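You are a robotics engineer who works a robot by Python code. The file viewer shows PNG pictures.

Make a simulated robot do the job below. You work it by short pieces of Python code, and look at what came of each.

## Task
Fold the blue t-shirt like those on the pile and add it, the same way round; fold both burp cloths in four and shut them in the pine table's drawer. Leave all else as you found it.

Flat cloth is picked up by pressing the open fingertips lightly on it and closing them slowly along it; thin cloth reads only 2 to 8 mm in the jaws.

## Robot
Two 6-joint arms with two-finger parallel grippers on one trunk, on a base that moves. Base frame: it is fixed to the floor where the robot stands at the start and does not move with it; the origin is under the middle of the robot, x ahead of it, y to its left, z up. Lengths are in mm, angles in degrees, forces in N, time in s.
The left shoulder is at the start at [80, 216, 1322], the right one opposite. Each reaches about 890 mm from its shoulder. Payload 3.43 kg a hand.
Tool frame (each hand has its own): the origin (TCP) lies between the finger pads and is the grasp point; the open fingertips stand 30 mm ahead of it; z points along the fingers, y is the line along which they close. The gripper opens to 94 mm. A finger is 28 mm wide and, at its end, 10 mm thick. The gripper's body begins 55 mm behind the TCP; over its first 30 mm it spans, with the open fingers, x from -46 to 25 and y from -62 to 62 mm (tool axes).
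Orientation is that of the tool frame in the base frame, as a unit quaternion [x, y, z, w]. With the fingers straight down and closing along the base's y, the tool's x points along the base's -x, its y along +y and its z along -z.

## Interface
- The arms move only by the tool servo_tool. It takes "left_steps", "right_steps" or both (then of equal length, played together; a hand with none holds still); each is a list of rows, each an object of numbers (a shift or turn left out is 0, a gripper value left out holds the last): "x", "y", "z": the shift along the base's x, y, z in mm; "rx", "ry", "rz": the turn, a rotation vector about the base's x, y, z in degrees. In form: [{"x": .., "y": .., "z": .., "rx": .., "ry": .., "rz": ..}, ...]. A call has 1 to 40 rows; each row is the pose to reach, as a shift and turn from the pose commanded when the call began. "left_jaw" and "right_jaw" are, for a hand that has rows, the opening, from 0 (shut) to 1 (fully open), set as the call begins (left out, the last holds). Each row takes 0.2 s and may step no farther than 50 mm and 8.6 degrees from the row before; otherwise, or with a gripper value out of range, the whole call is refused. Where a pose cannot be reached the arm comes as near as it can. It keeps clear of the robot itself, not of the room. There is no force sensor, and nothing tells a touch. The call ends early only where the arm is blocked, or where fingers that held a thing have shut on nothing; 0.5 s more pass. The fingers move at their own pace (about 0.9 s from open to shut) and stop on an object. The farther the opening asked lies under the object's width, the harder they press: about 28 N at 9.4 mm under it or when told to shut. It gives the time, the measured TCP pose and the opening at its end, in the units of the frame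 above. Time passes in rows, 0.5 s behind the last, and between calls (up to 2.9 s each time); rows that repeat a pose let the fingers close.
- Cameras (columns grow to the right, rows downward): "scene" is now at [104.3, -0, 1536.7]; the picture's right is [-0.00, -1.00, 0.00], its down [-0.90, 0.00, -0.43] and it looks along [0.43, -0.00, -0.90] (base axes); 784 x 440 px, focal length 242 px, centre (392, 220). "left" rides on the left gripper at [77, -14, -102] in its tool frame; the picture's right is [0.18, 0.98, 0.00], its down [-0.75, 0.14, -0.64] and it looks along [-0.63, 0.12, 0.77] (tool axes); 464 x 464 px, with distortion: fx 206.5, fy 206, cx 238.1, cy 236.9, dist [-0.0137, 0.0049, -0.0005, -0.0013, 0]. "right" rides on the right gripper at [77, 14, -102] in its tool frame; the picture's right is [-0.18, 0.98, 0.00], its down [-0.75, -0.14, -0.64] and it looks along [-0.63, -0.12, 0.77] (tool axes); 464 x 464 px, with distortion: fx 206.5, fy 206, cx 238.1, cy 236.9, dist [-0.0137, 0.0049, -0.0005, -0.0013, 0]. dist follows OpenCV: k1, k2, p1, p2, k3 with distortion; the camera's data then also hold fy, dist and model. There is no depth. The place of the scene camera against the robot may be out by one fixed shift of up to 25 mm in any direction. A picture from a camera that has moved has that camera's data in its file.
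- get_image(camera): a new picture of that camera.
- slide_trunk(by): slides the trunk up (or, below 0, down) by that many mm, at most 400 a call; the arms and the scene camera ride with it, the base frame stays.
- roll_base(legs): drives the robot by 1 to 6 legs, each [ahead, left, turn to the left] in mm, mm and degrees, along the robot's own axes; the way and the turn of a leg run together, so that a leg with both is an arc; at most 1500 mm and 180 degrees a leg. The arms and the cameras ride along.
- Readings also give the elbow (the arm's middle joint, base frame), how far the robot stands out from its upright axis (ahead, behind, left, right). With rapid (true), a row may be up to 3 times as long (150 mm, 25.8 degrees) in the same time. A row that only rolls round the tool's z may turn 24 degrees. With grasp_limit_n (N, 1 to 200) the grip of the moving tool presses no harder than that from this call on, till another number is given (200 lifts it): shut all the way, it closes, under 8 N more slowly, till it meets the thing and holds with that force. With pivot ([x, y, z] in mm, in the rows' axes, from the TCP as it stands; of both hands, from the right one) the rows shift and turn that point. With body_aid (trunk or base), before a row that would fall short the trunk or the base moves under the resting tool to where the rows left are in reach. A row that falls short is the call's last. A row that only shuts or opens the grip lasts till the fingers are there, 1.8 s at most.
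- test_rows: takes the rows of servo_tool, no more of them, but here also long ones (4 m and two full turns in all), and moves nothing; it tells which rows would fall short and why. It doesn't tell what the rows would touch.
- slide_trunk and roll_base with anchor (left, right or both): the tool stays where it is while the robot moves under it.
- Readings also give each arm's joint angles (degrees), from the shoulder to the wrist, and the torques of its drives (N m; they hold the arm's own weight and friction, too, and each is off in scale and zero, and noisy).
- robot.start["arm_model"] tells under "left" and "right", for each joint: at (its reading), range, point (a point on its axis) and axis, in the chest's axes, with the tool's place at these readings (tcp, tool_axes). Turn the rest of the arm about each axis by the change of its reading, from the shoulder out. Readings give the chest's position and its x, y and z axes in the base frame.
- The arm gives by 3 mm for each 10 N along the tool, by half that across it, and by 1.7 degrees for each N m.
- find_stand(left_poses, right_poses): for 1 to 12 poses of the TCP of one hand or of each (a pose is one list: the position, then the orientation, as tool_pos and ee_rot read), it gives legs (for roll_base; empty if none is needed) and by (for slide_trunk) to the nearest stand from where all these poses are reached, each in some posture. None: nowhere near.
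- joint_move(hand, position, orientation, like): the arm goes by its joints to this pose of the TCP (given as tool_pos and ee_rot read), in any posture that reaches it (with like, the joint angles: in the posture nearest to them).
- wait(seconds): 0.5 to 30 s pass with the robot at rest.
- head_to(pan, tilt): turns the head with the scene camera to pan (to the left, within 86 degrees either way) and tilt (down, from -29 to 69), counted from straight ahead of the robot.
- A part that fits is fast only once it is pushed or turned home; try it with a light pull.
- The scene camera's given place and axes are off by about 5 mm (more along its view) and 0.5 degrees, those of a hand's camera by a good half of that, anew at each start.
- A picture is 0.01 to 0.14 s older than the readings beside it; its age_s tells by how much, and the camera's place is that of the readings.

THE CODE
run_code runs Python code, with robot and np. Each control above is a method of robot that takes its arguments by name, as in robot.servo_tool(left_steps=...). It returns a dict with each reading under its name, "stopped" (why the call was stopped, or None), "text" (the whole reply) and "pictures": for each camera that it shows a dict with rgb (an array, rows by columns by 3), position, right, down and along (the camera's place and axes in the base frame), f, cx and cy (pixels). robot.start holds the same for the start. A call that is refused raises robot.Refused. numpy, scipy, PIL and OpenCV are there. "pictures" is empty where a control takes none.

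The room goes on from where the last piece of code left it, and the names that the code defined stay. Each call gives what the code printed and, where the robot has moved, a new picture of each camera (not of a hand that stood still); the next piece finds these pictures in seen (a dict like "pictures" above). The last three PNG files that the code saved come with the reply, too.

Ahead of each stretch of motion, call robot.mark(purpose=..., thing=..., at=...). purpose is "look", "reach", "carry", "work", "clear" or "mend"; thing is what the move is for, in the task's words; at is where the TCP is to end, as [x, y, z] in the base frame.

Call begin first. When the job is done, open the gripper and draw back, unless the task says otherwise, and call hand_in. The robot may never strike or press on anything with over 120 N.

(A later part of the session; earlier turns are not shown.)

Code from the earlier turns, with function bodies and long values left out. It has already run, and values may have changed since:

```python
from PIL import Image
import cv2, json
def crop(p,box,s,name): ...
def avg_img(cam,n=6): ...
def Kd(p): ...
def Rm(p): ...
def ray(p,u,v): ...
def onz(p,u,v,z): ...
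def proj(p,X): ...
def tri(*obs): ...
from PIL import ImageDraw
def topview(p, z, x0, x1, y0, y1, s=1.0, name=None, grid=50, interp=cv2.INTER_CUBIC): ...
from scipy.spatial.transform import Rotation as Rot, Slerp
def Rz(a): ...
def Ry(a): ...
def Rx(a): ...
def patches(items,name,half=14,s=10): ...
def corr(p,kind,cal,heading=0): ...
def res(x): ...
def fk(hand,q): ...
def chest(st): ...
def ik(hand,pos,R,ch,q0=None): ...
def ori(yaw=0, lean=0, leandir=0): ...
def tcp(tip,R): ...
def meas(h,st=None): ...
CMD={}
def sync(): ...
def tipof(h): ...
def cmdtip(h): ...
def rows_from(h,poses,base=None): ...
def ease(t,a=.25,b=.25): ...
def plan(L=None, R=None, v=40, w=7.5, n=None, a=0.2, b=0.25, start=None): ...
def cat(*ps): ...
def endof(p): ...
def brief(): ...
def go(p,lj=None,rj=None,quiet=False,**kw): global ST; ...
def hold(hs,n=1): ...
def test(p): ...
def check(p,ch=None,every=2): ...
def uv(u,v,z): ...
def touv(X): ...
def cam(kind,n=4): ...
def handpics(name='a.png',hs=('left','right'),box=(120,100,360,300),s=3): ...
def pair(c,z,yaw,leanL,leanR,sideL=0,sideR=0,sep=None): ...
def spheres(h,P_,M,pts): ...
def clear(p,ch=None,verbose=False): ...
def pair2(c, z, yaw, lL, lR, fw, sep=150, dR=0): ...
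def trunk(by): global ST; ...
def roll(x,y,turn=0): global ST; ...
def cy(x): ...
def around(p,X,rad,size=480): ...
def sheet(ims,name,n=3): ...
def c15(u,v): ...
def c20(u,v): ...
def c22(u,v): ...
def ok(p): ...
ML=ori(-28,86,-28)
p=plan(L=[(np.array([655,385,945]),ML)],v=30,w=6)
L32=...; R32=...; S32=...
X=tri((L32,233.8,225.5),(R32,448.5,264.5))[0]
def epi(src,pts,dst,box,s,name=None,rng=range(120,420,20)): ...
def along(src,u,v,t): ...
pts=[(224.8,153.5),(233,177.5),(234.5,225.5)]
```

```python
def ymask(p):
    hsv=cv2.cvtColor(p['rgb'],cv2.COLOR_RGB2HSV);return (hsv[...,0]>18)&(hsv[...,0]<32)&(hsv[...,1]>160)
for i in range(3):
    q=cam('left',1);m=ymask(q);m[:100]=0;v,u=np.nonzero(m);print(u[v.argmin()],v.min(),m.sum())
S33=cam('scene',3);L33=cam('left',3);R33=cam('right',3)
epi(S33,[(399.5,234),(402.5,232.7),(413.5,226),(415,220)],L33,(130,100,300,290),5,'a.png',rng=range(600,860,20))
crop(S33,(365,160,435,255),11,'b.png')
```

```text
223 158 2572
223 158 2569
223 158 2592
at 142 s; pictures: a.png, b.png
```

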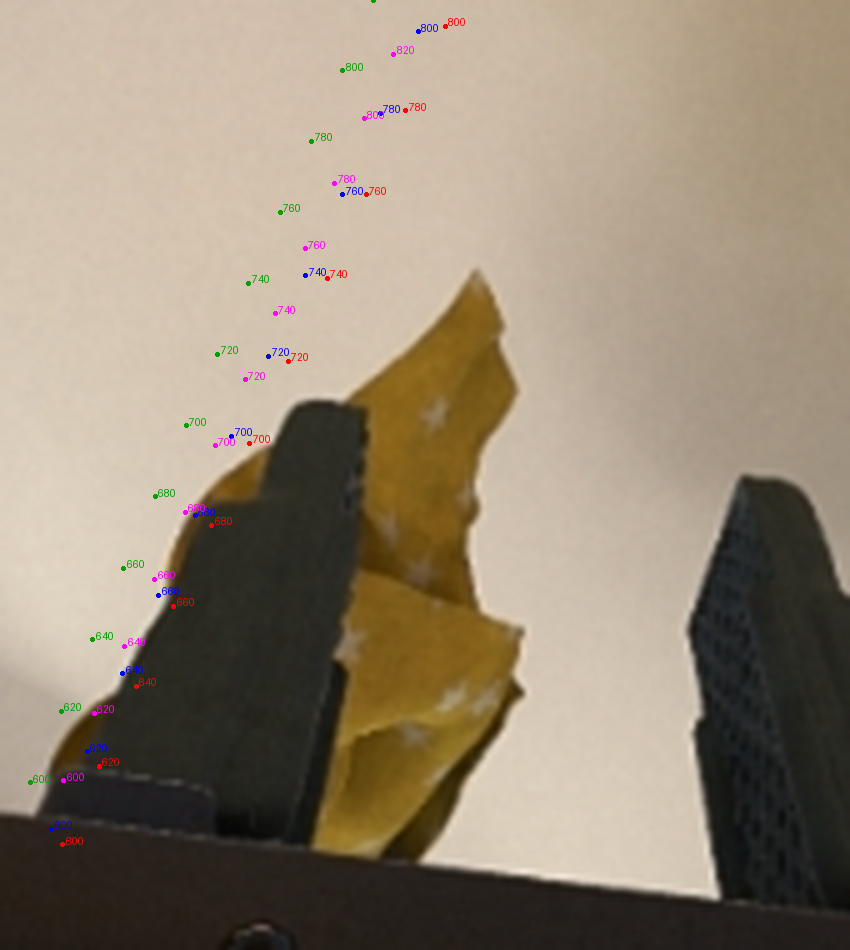

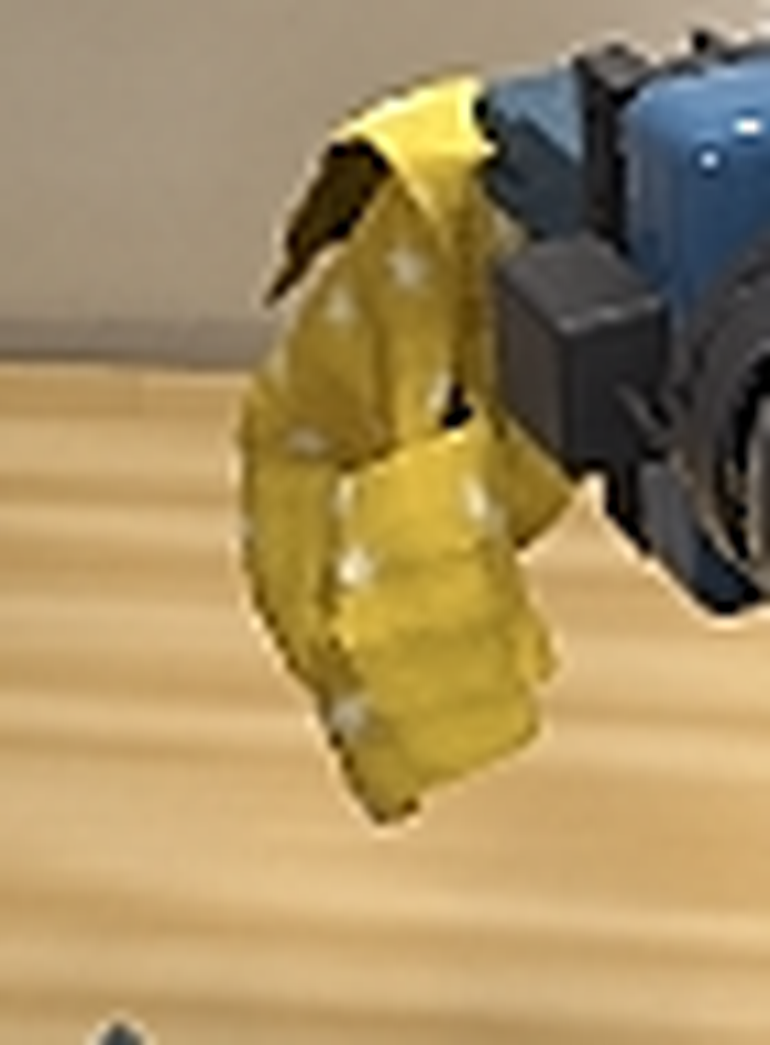

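```python
for t in(265,285,305): print(t,along(L33,224.8,153.5,t))
print(along(S33,399.5,234,680),along(L33,234.5,225.5,310))
ML=ori(-30,86,-30)
p=plan(L=[(np.array([705,345,935]),ML)],v=25,w=6)
if ok(p):
    go(p,lj=70)
    L34=cam('left',3)
    epi(L33,[(224.8,153.5),(233,177.5),(234.5,225.5),(216.5,182.5)],L34,(120,100,340,300),5,'a.png',rng=range(220,360,20))
```

```text
265 [753.4 314.6 943.4]
285 [770.5 305.5 948.3]
305 [787.6 296.4 953.3]
[686.3 294.  995.2] [ 770.2  339.1 1044.1]
t 142.9 stopped None chest [198.2, 267.4, 1306.2]
  left tip [705.1 345.  934.3] cmd [705. 345. 935.] w 69.4 q [-6.3, -20.2, 0.0, 116.3, 69.1, -26.7, -68.6] tq [0.56, 2.8, 0.62, 6.93, 0.41, 0.37, 0.04] elbow [184.0, 493.0, 954.0]
  right tip [ 749.6  274.4 1174.6] cmd [ 750.  275. 1175.] w 2.7 q [-24.5, 19.3, 0.0, 140.5, -0.3, -91.6, -89.7] tq [0.01, 12.43, 0.08, 4.63, 0.05, 1.18, 0.01] elbow [421.0, 120.0, 977.0]
at 143 s; pictures: scene, left, a.png
```

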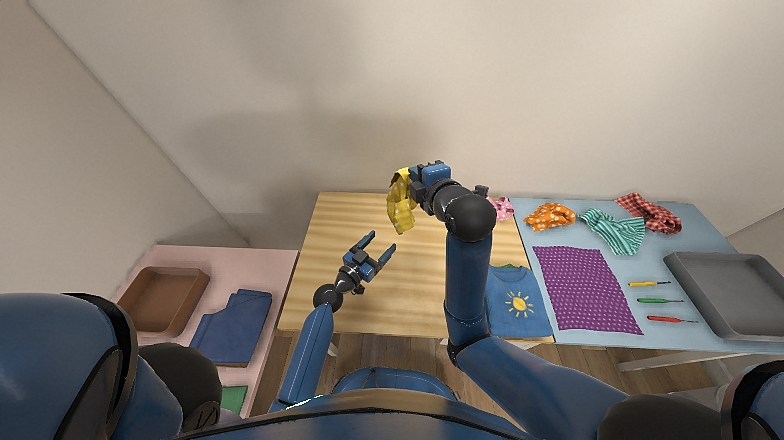

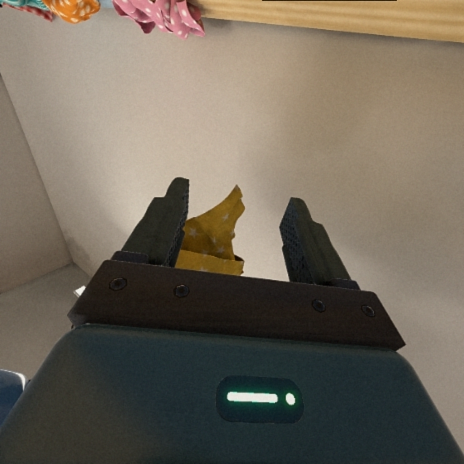

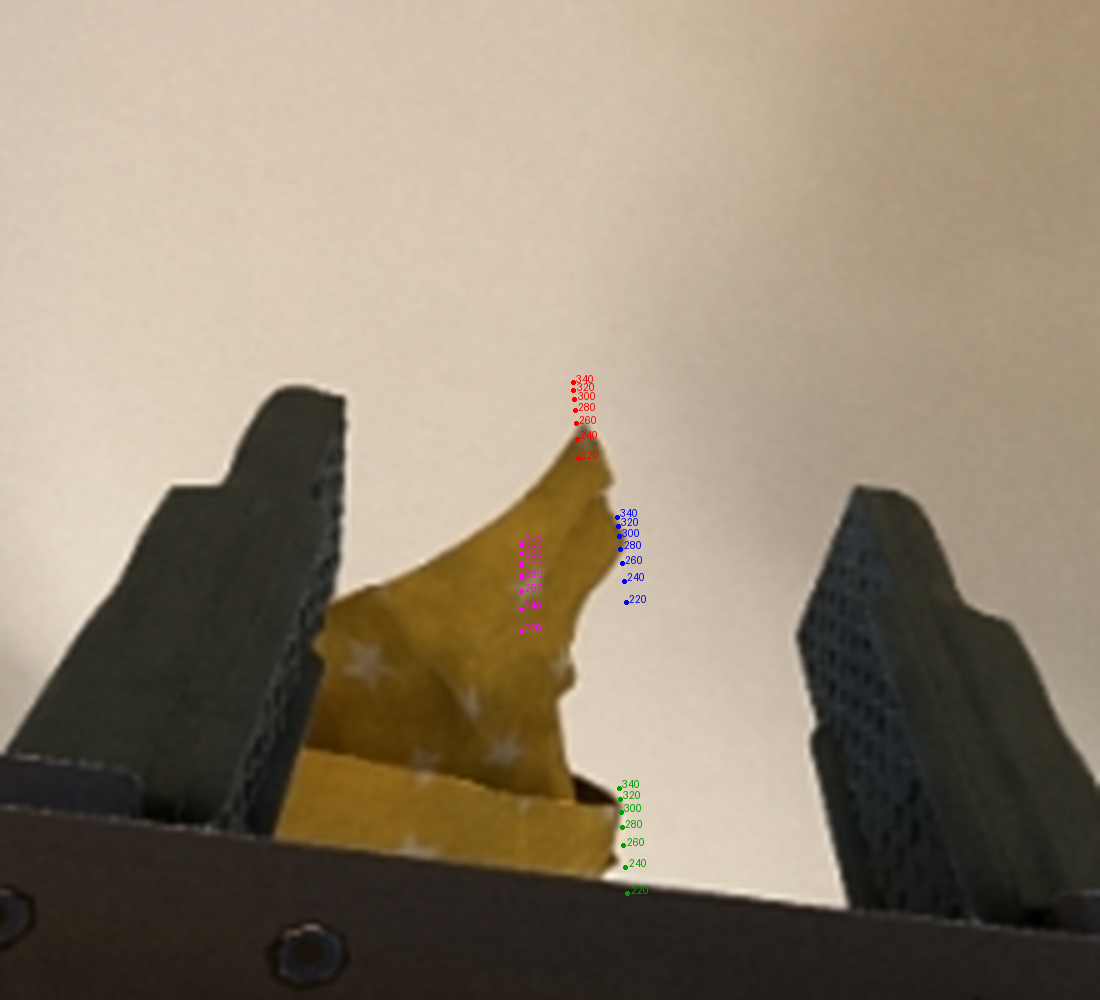

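```python
X=tri((L33,224.8,153.5),(L34,120+584/5-.5,100+424/5-.5));print(X)
p=plan(L=[(np.array([760,311,952]),ML)],v=18)
go(p,lj=60)
L35=cam('left',2)
a=around(L35,[750,316,955],60,720)
go(hold(('left',),5),lj=0,grasp_limit_n=25)
L36=cam('left',2)
sheet([a,around(L36,[750,316,955],60,720)],'a.png')
```

```text
(array([747.9, 318.3, 941.5]), [0.7, 0.7])
t 144.3 stopped None chest [198.0, 267.5, 1306.2]
  left tip [759.5 311.2 951.9] cmd [760. 311. 952.] w 60.5 q [-12.1, -10.7, 0.0, 111.7, 53.3, -24.1, -52.1] tq [0.68, 5.89, 0.52, 7.46, 0.6, 0.67, 0.0] elbow [244.0, 490.0, 943.0]
  right tip [ 749.3  274.4 1174.7] cmd [ 750.  275. 1175.] w 2.7 q [-24.5, 19.3, 0.0, 140.5, -0.3, -91.6, -89.7] tq [-0.07, 12.68, 0.11, 4.71, -0.02, 1.12, 0.02] elbow [421.0, 120.0, 977.0]
t 147.0 stopped None chest [198.0, 267.5, 1306.2]
  left tip [759.8 311.2 951.4] cmd [760. 311. 952.] w 2.3 q [-12.0, -10.6, 0.0, 111.6, 53.3, -24.2, -52.1] tq [0.87, 5.93, 0.55, 7.12, 0.42, 0.65, -0.05] elbow [244.0, 490.0, 943.0]
  right tip [ 749.3  274.4 1174.7] cmd [ 750.  275. 1175.] w 2.7 q [-24.5, 19.3, 0.0, 140.5, -0.3, -91.6, -89.7] tq [-0.17, 12.53, 0.21, 4.68, -0.05, 1.1, 0.02] elbow [421.0, 120.0, 977.0]
at 147 s; pictures: scene, left, a.png
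```

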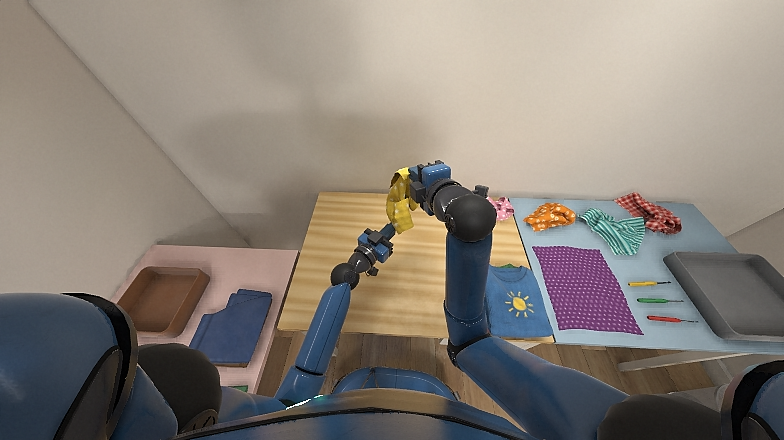

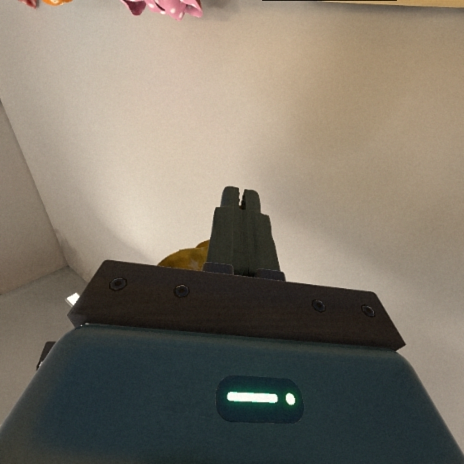

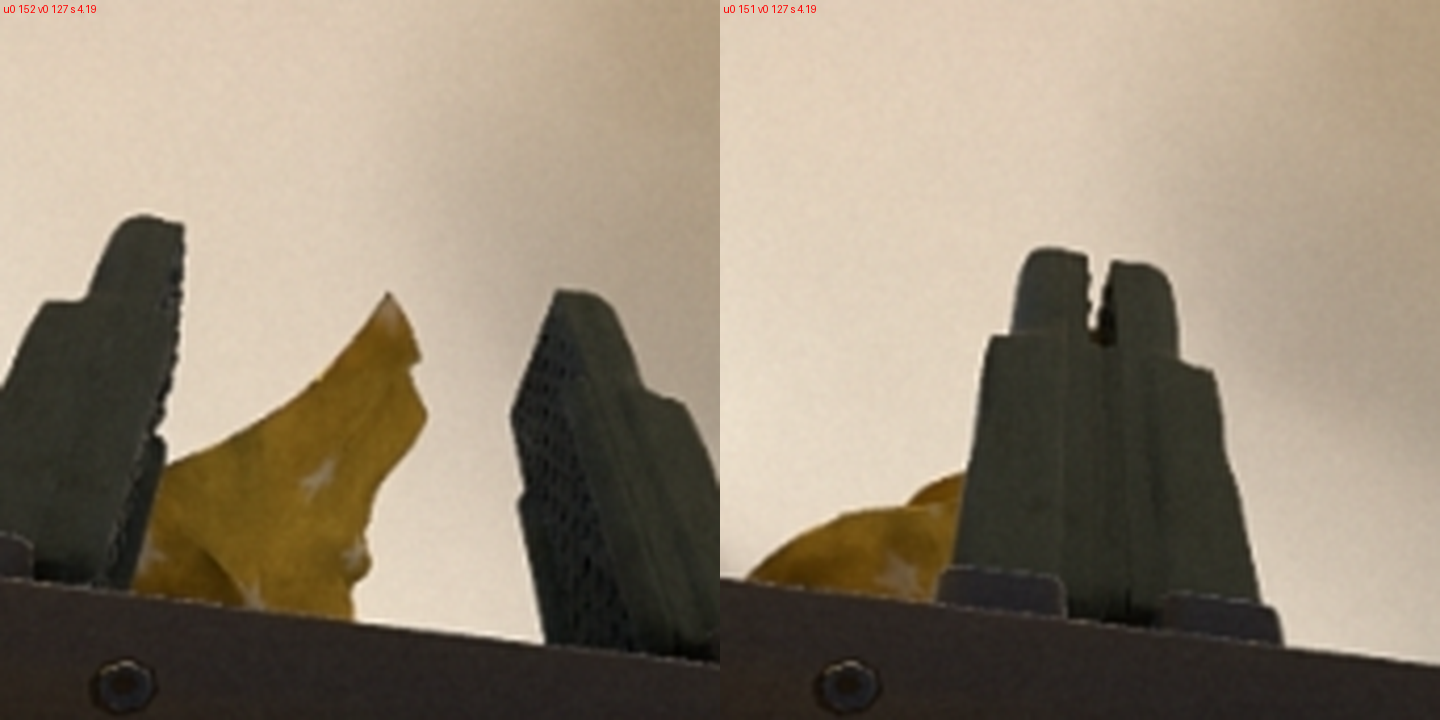

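```python
robot.mark(purpose="work", thing="yellow burp cloth", at=[725,418,1075])
def arcpair(c,ang,dist): 
    e=np.array([0,np.cos(np.radians(ang)),-np.sin(np.radians(ang))]);c=np.array(c,float);return c+e*dist/2,c-e*dist/2
l1,r1=arcpair((755,298,1062),42,228);l2,r2=arcpair((750,300,1060),0,236)
ML2=ori(-88,58,0);MR2=ori(92,58,0)
mid=lambda A,B,t=.5: Slerp([0,1],Rot.from_matrix([A,B]))(t).as_matrix()
p=plan(L=[(l1,mid(CMD['left'][1],ML2)),(l2,ML2)],R=[(r1,mid(CMD['right'][1],MR2)),(r2,MR2)],v=25,w=6)
clear(p);check(p,every=20)
if ok(p):
    go(p)
    S37=cam('scene',3);L37=cam('left',3);R37=cam('right',3)
    crop(S37,(330,170,480,290),8,'a.png')
```

```text
arm gap [157, 158, 159, 160, 161, 161, 161, 160, 158, 156, 153, 149, 146, 143, 141, 138, 134, 132, 132]
over table [93, 96, 102, 112, 124, 137, 151, 167, 182, 195, 192, 188, 220, 214, 210, 206, 196, 198, 199]
left 0 [734. 328. 955.] q [-12. -11.   0. 112.  51. -25. -51.] err 0.0 elbow [244. 490. 943.]
left 18 [ 725.  418. 1076.] q [-14.   5.   0. 139. -11. -87. -80.] err 0.0 elbow [341. 468. 949.]
right 0 [ 725.  262. 1186.] q [-24.  20.   0. 140.  -1. -92. -90.] err 0.0 elbow [423. 121. 977.]
right 18 [ 725.  182. 1076.] q [-25.   7.   0. 137. -21. -88. -77.] err 0.0 elbow [354.  88. 951.]
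t 151.6 stopped None chest [197.8, 267.4, 1306.2]
  left tip [ 749.7  417.5 1059.8] cmd [ 750.  418. 1060.] w 2.3 q [-14.2, 5.1, 0.0, 139.3, -10.6, -87.3, -80.4] tq [0.4, 8.55, 0.89, 4.77, -0.18, 1.02, -0.05] elbow [342.0, 469.0, 948.9]
  right tip [ 749.6  182.1 1059.8] cmd [ 750.  182. 1060.] w 2.7 q [-24.6, 6.8, 0.0, 136.8, -21.4, -88.4, -77.1] tq [-0.06, 10.32, 0.15, 6.09, -0.3, 0.96, -0.01] elbow [353.0, 88.0, 951.0]
at 152 s; pictures: scene, right, left, a.png
```

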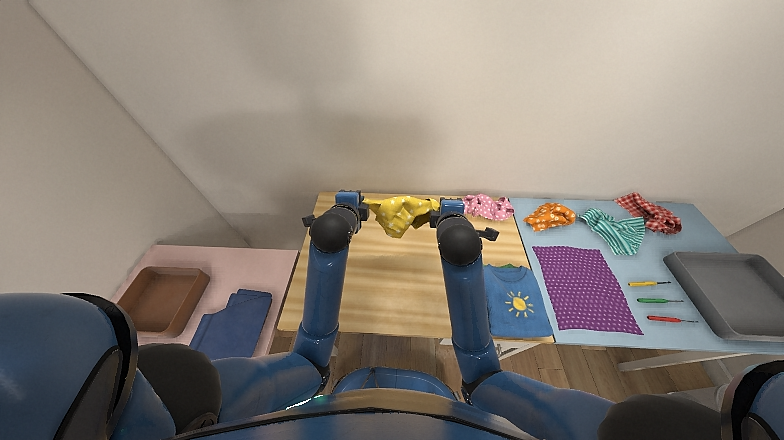

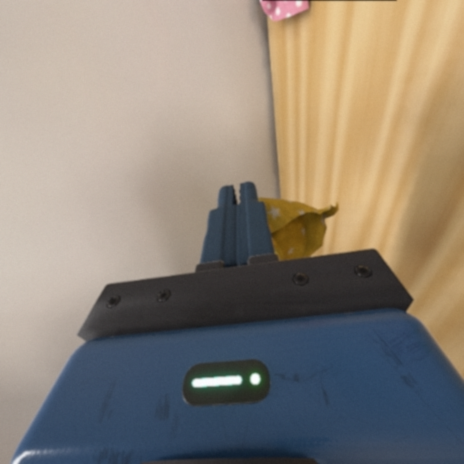

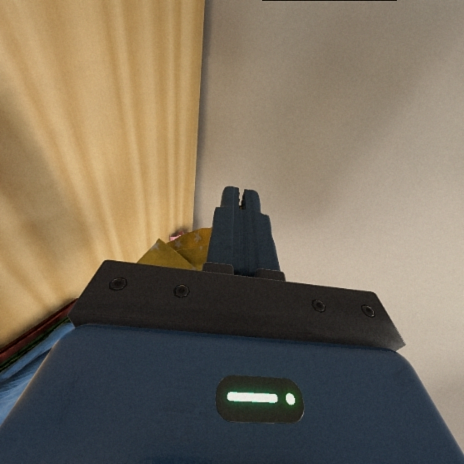

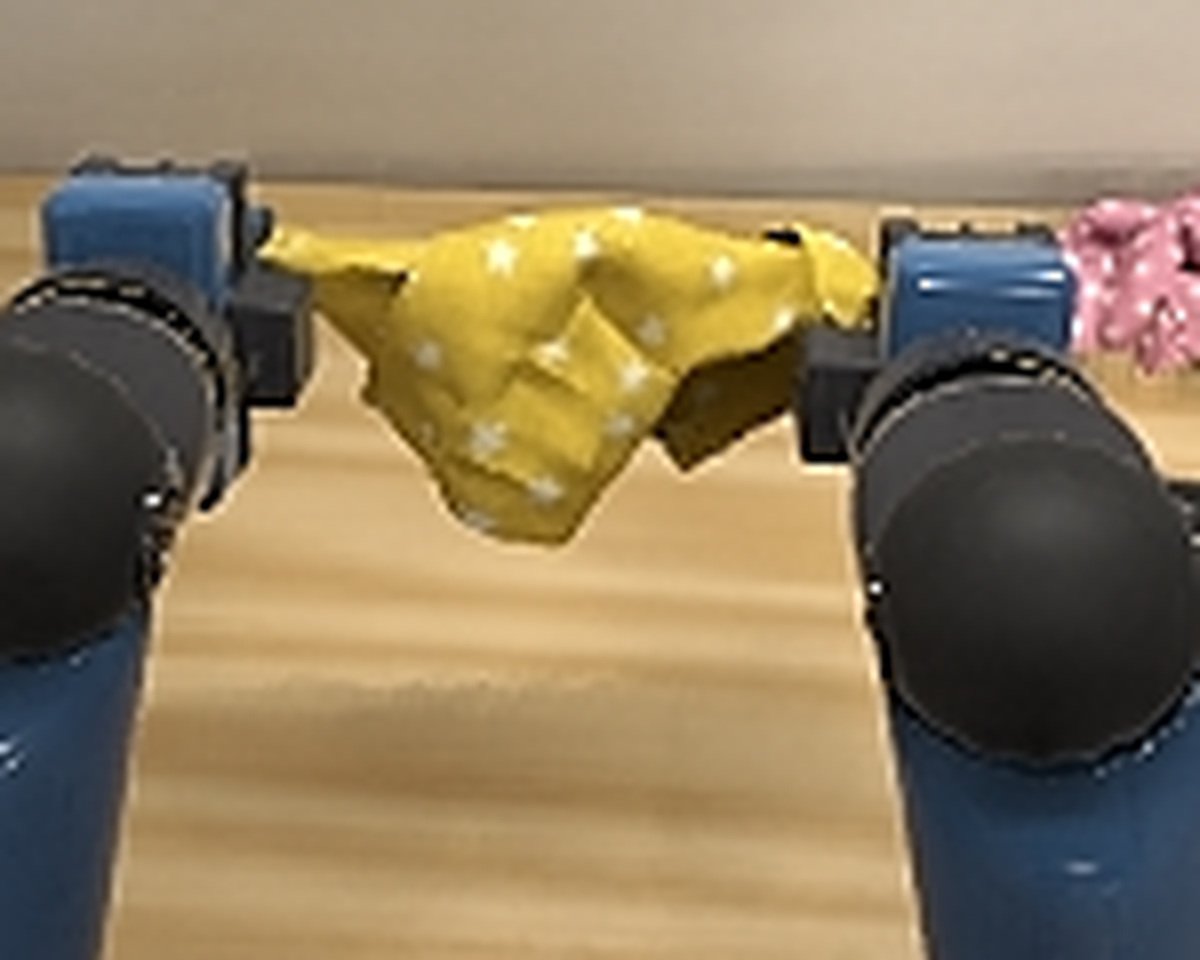

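```python
l2,r2=arcpair((750,300,1060),0,262)
go(plan(L=[(l2,ML2)],R=[(r2,MR2)],v=6))
S38=cam('scene',3)
crop(S38,(330,170,480,290),8,'a.png')
```

```text
t 153.0 stopped None chest [197.9, 267.5, 1306.2]
  left tip [ 749.1  429.7 1058.9] cmd [ 750.  431. 1060.] w 2.3 q [-11.8, 4.6, 0.0, 139.8, -8.5, -87.0, -81.8] tq [0.39, 8.78, 0.44, 4.81, -0.36, 0.94, 0.03] elbow [339.0, 472.0, 948.0]
  right tip [ 749.7  169.2 1059.7] cmd [ 750.  169. 1060.] w 2.7 q [-22.2, 6.1, 0.0, 137.8, -19.4, -88.1, -78.5] tq [0.41, 9.55, 0.16, 5.73, -0.4, 0.98, 0.01] elbow [351.0, 83.0, 950.0]
at 153 s; pictures: scene, right, left, a.png
```

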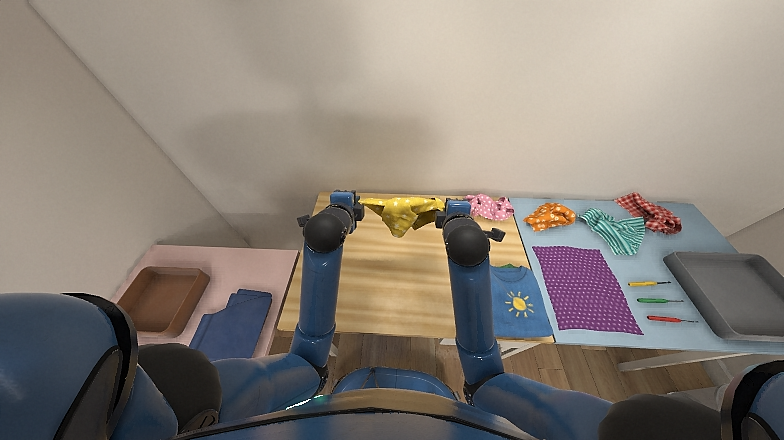

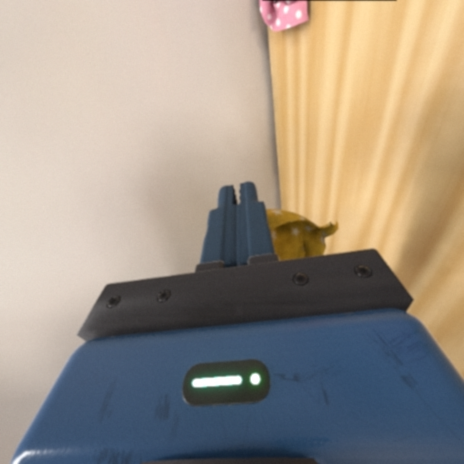

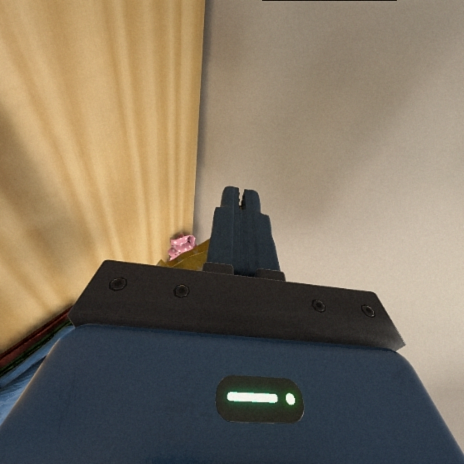

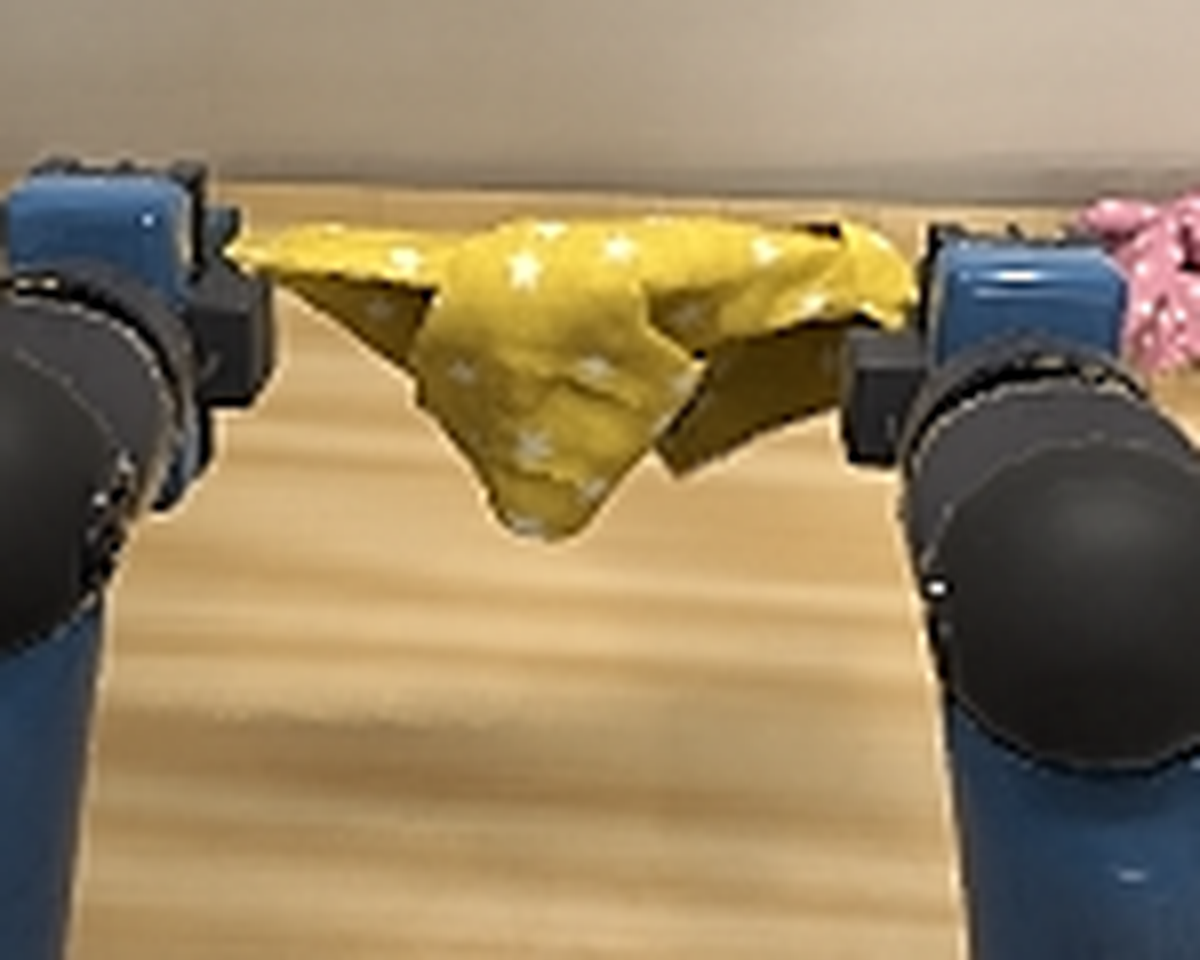

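```python
l1,r1=arcpair((760,295,1068),-40,252);l2,r2=arcpair((768,295,1066),-76,250)
print(l2,r2)
ML3=ori(-112,68,-22);MR3=ori(55,76,22)
p=plan(L=[(l1,mid(CMD['left'][1],ML3)),(l2,ML3)],R=[(r1,mid(CMD['right'][1],MR3)),(r2,MR3)],v=25,w=6)
clear(p);check(p,every=20)
MR4=ori(32,86,32)
p2=plan(R=[(r2+[-25,-16,-4],MR3),(np.array([675,200,925]),MR4)],v=25,start=endof(p))
if ok(p):
    go(p,quiet=True)
    go(hold(('right',),2),rj=60,quiet=True)
    if ok(p2):
        go(p2,rj=70)
        ST=robot.wait(seconds=2)
        S39=cam('scene',3);L39=cam('left',3);R39=cam('right',3)
        crop(S39,(350,160,450,270),9,'a.png')
        crop(R39,(100,40,400,300),4,'b.png')
```

```text
[ 768.   325.2 1187.3] [768.  264.8 944.7]
arm gap [158, 161, 162, 162, 165, 168, 171, 173, 173, 172, 171, 167, 165]
over table [198, 192, 215, 187, 194, 200, 155, 159, 156, 138, 125, 118, 116]
left 0 [ 725.  430. 1080.] q [-12.   5.   0. 140.  -9. -87. -82.] err 0.0 elbow [343. 471. 949.]
left 12 [ 742.  336. 1199.] q [-16.  22.   0. 140.   7. -94. -92.] err 0.0 elbow [438. 441. 984.]
right 0 [ 725.  169. 1072.] q [-22.   6.   0. 137. -19. -87. -78.] err 0.0 elbow [348.  81. 949.]
right 12 [741. 254. 952.] q [-24.  -8.   0. 115.  -5. -31. -28.] err 0.0 elbow [271.  49. 942.]
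t 160.2 stopped None chest [197.9, 267.5, 1306.2]
  left tip [ 767.2  324.2 1186.3] cmd [ 768.   325.2 1187.3] w 2.3 q [-15.8, 22.1, 0.0, 140.2, 7.1, -94.9, -92.4] tq [0.23, 11.87, 0.51, 3.55, 0.0, 1.13, -0.07] elbow [439.0, 441.0, 985.0]
  right tip [674.7 199.6 924.6] cmd [675. 200. 925.] w 70.6 q [-5.8, -25.7, 0.0, 118.1, 76.2, -25.8, -76.4] tq [-0.1, 2.24, 0.19, 7.74, 0.57, 0.32, -0.02] elbow [159.0, 39.0, 964.0]
at 163 s; pictures: scene, right, left, a.png, b.png
```

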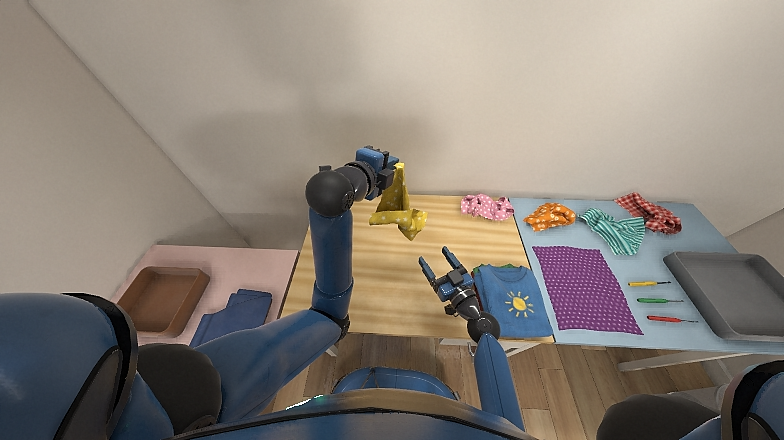

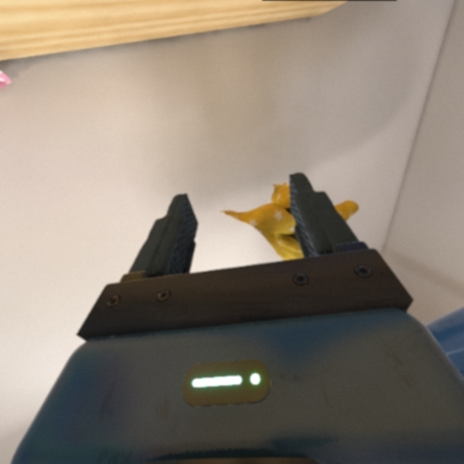

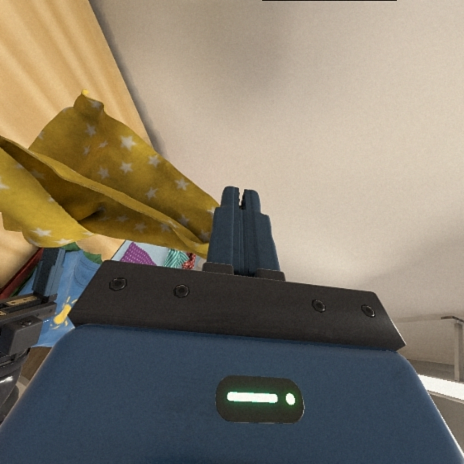

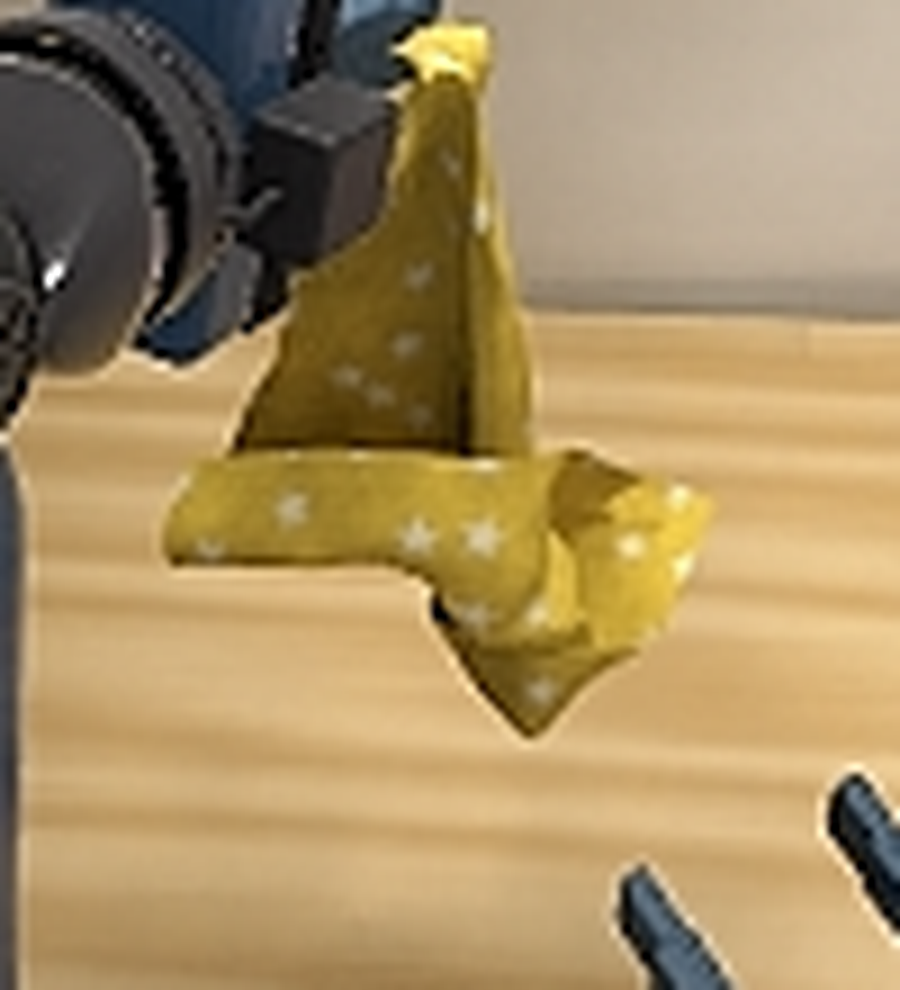

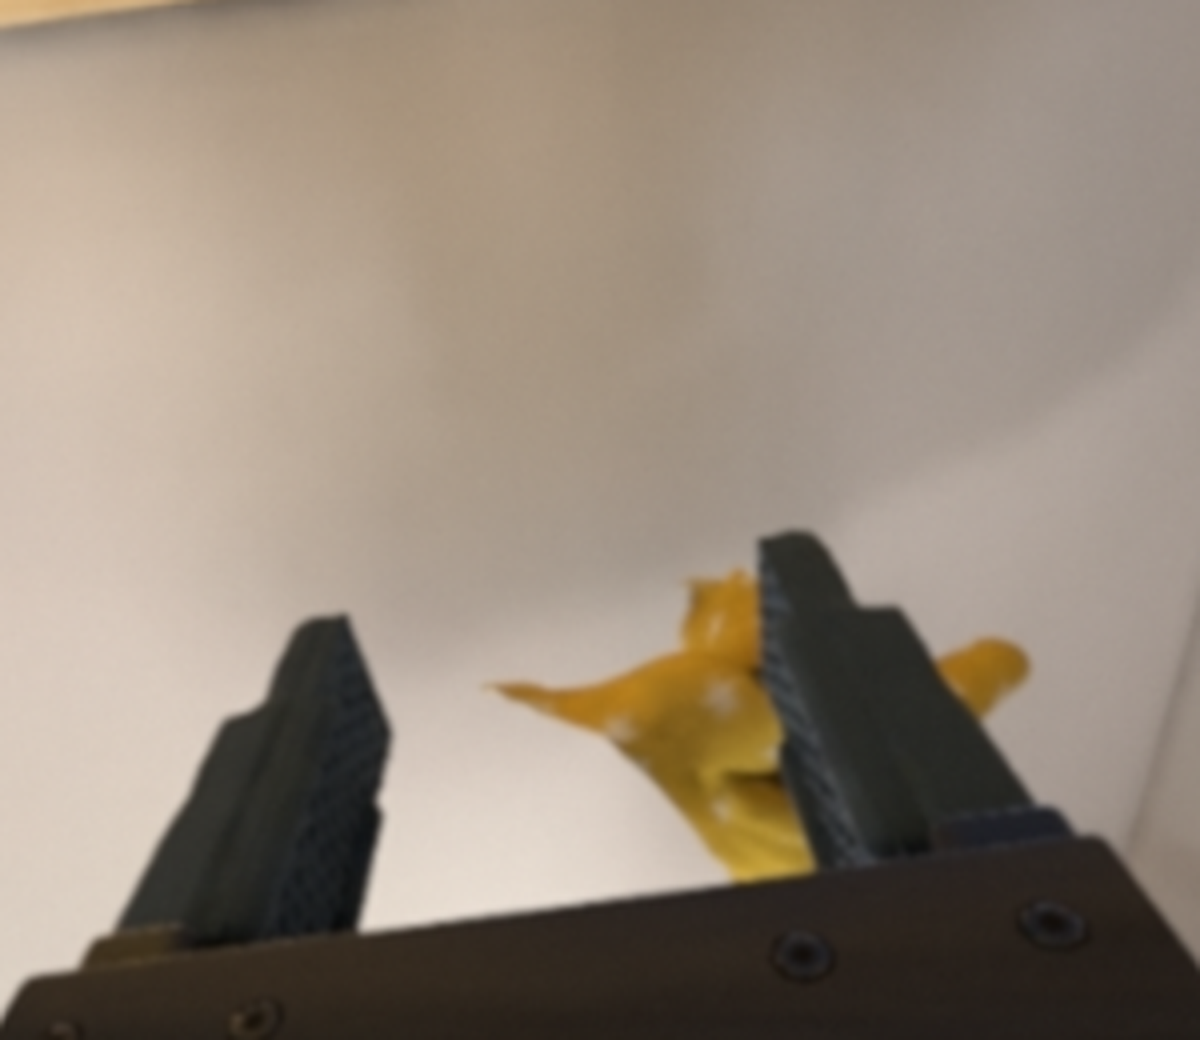

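```python
L39=cam('left',8);S39=cam('scene',8);R39=cam('right',8)
def enh(p,box,s,name,gam=.7):
    a=p['rgb'].astype(float)/255;a=(a**gam*255).astype(np.uint8);crop(a,box,s,name)
enh(L39,(0,70,240,280),5.5,'a.png')
enh(S39,(360,160,440,250),13,'b.png')
enh(R39,(210,160,370,270),8,'c.png',1)
```

```text
at 163 s; pictures: a.png, b.png, c.png
```

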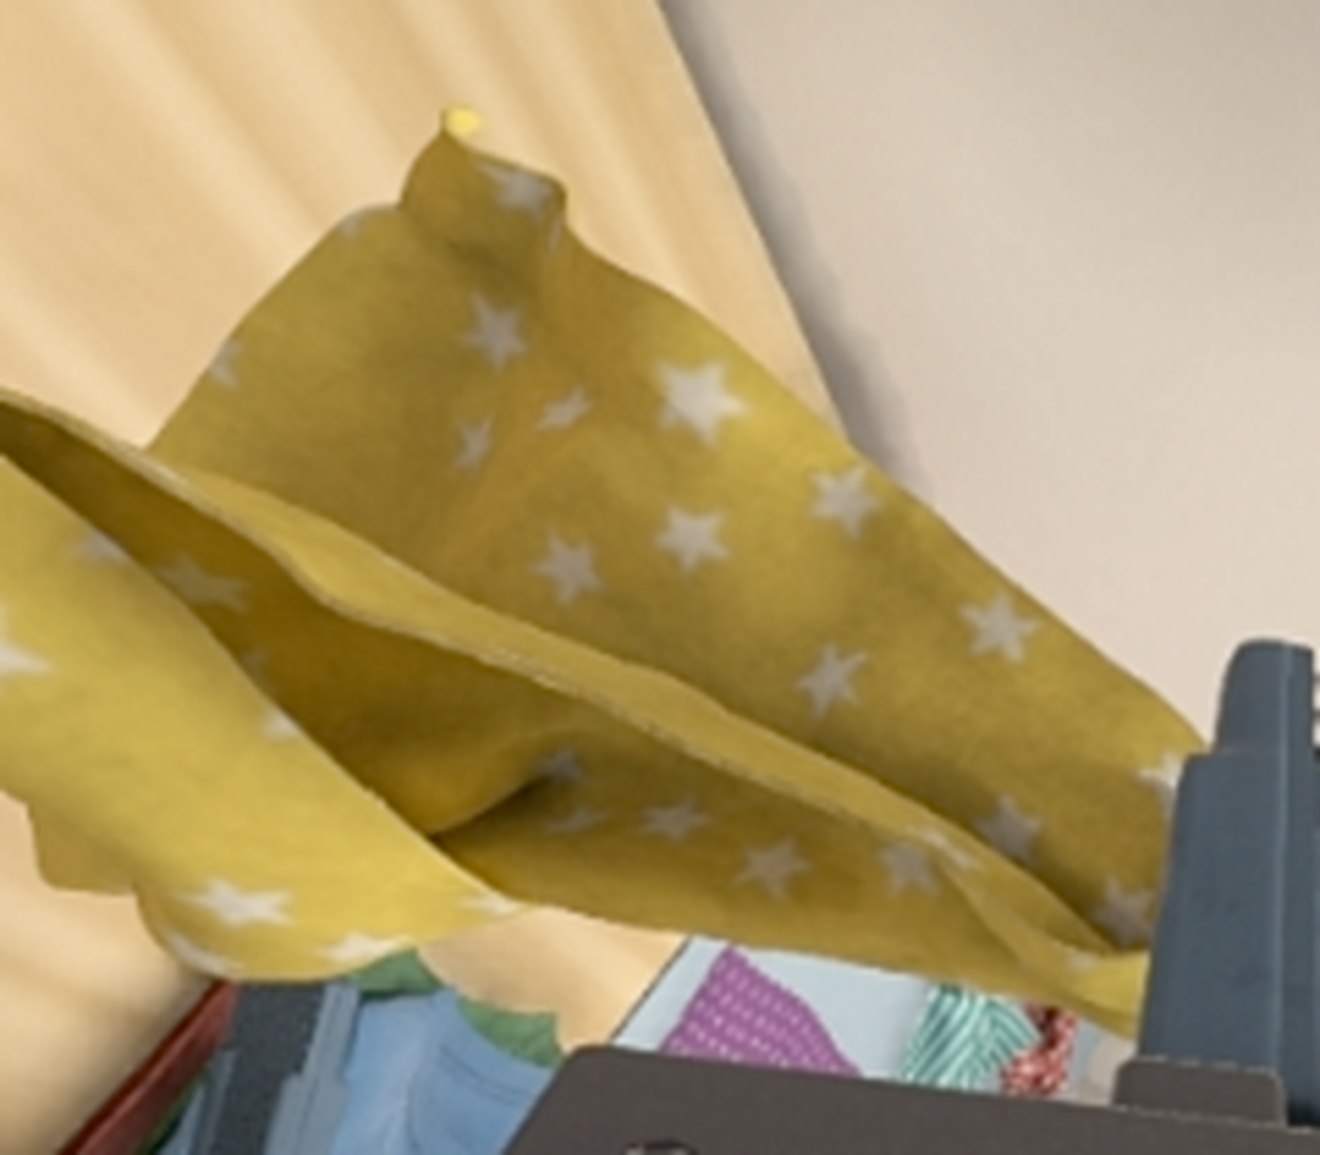

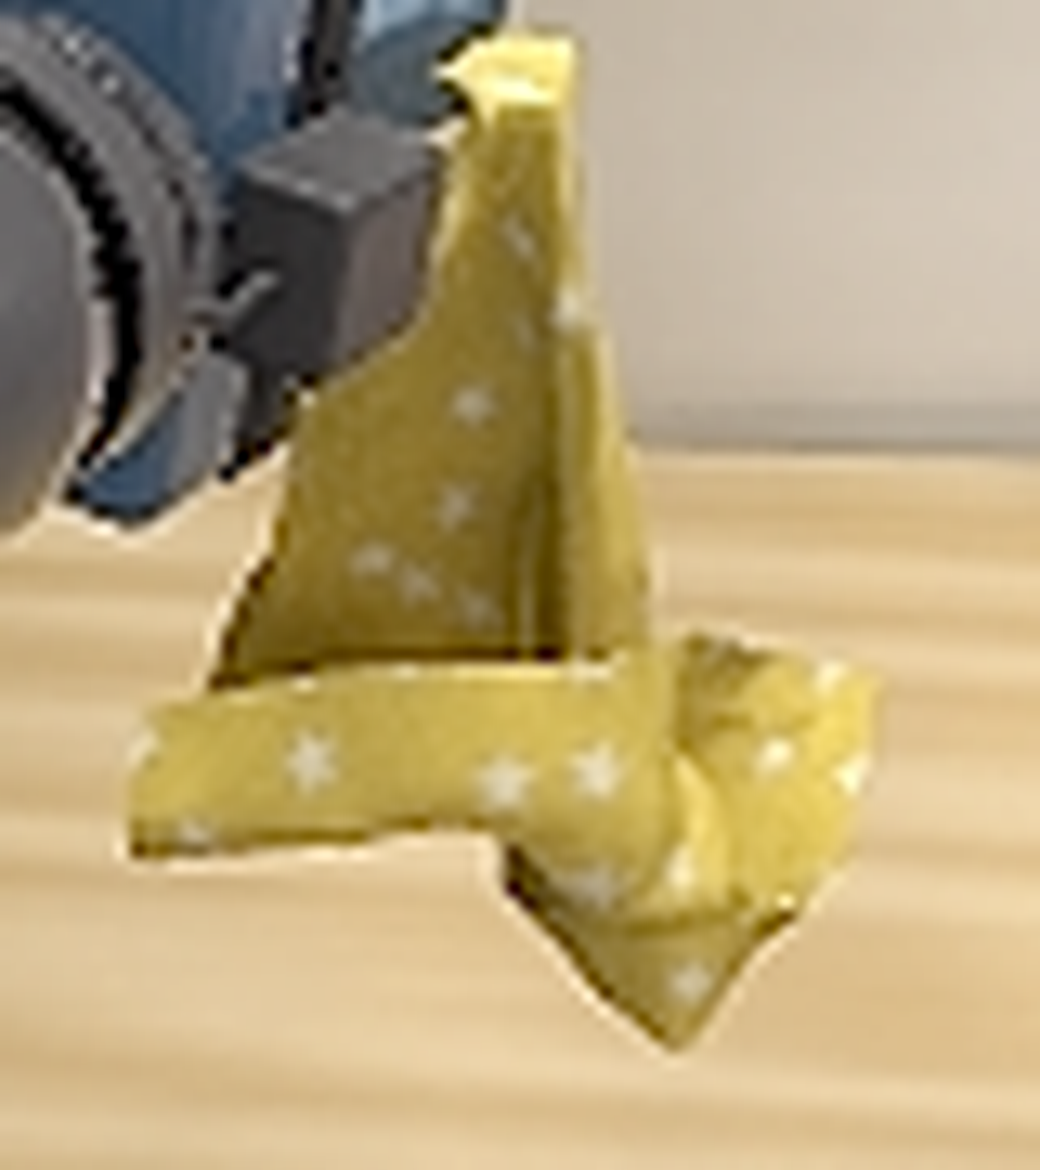

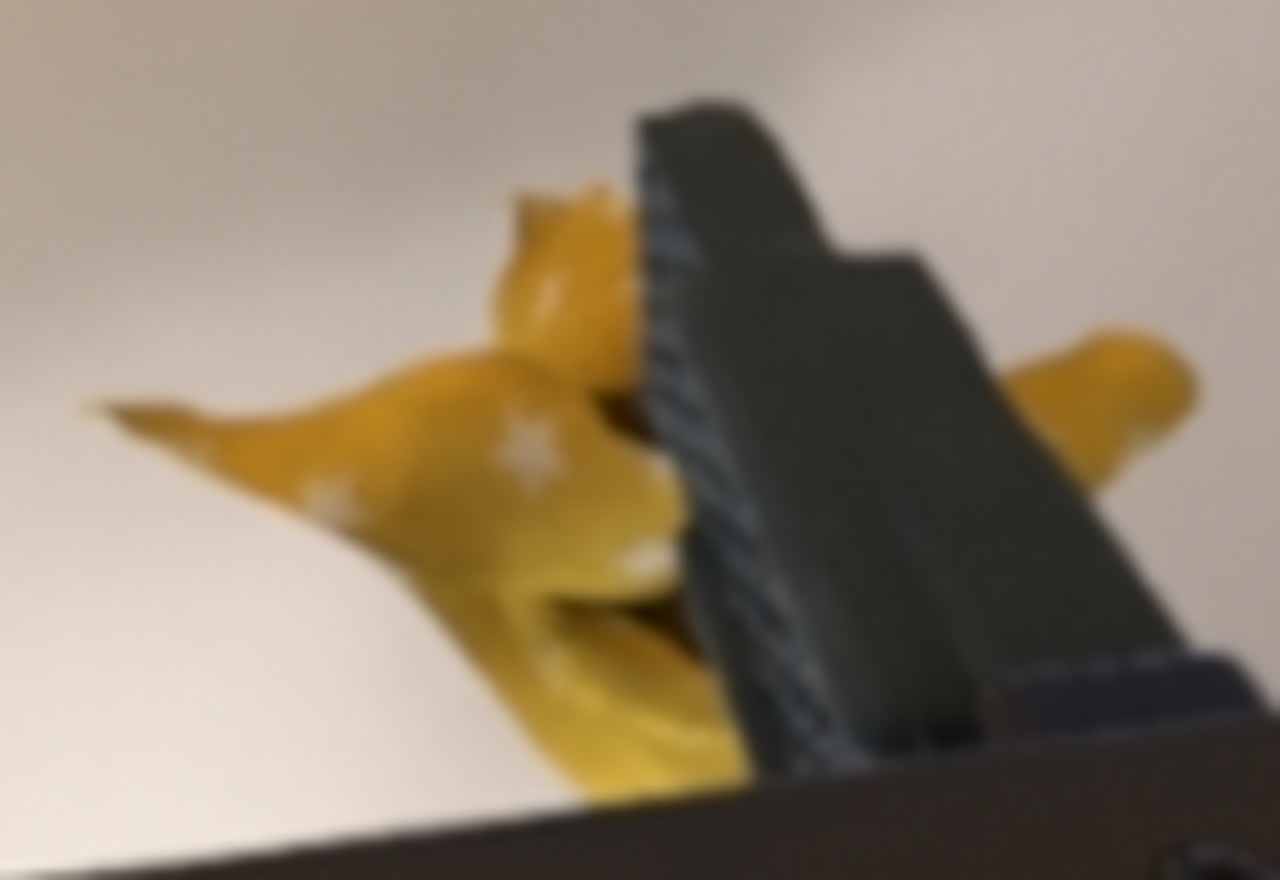

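```python
def cl(u,v): return (L39,u/5.5-.5,70+v/5.5-.5)
def cs(u,v): return (S39,360+u/13-.5,160+v/13-.5)
def cr(u,v): return (R39,210+u/8-.5,160+v/8-.5)
print('D tip',tri(cl(530,905),cs(645,665)))
print('star a',tri(cl(235,903),cs(505,785)),tri(cl(235,903),cs(595,772)))
print('star b',tri(cl(365,948),cs(595,772)))
print('star c',tri(cl(5,655),cs(313,765)))
print('star edge',tri(cl(280,725),cs(410,668)))
print('loop end',tri(cs(135,850),cr(1130,330)))
print('right tip',tri(cs(880,680),cr(85,405)))
print('bottom tip',tri(cs(675,1050),cr(510,195)),tri(cs(675,1050),cr(600,185)))
print('stars up',tri(cl(770,868),cs(455,505)),tri(cl(675,820),cs(372,558)),tri(cl(905,865),cs(470,400)))
epi(L39,[cl(460,120)[1:],cl(530,905)[1:],cl(0,400)[1:],cl(50,888)[1:]],S39,(360,160,440,250),12,'a.png',rng=range(140,360,20))
epi(L39,[cl(460,120)[1:],cl(530,905)[1:],cl(0,400)[1:],cl(50,888)[1:]],R39,(200,120,380,270),6,'b.png',rng=range(140,360,20))
```

```text
D tip (array([ 712. ,  272.5, 1069. ]), [0.2, 0.2])
star a (array([ 689.2,  298.4, 1055.5]), [0.1, 0.1]) (array([ 694.4,  284.4, 1046.7]), [6.6, 6.6])
star b (array([ 693. ,  280.3, 1058.1]), [0.6, 0.6])
star c (array([ 697.6,  337.5, 1048.4]), [1.9, 1.9])
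star edge (array([ 709.5,  320.2, 1064.7]), [0.4, 0.4])
loop end (array([ 701.7,  378.3, 1007.8]), [2.0, 2.0])
right tip (array([783.4, 220.3, 984.9]), [3.1, 3.1])
bottom tip (array([706.3, 257. , 940. ]), [1.5, 1.5]) (array([701.8, 261.1, 941.7]), [3.4, 3.4])
stars up (array([ 716.9,  309. , 1119.5]), [8.9, 8.9]) (array([ 711.2,  323. , 1112.5]), [11.5, 11.5]) (array([ 726.3,  308.3, 1136.7]), [7.4, 7.4])
at 163 s; pictures: a.png, b.png
```

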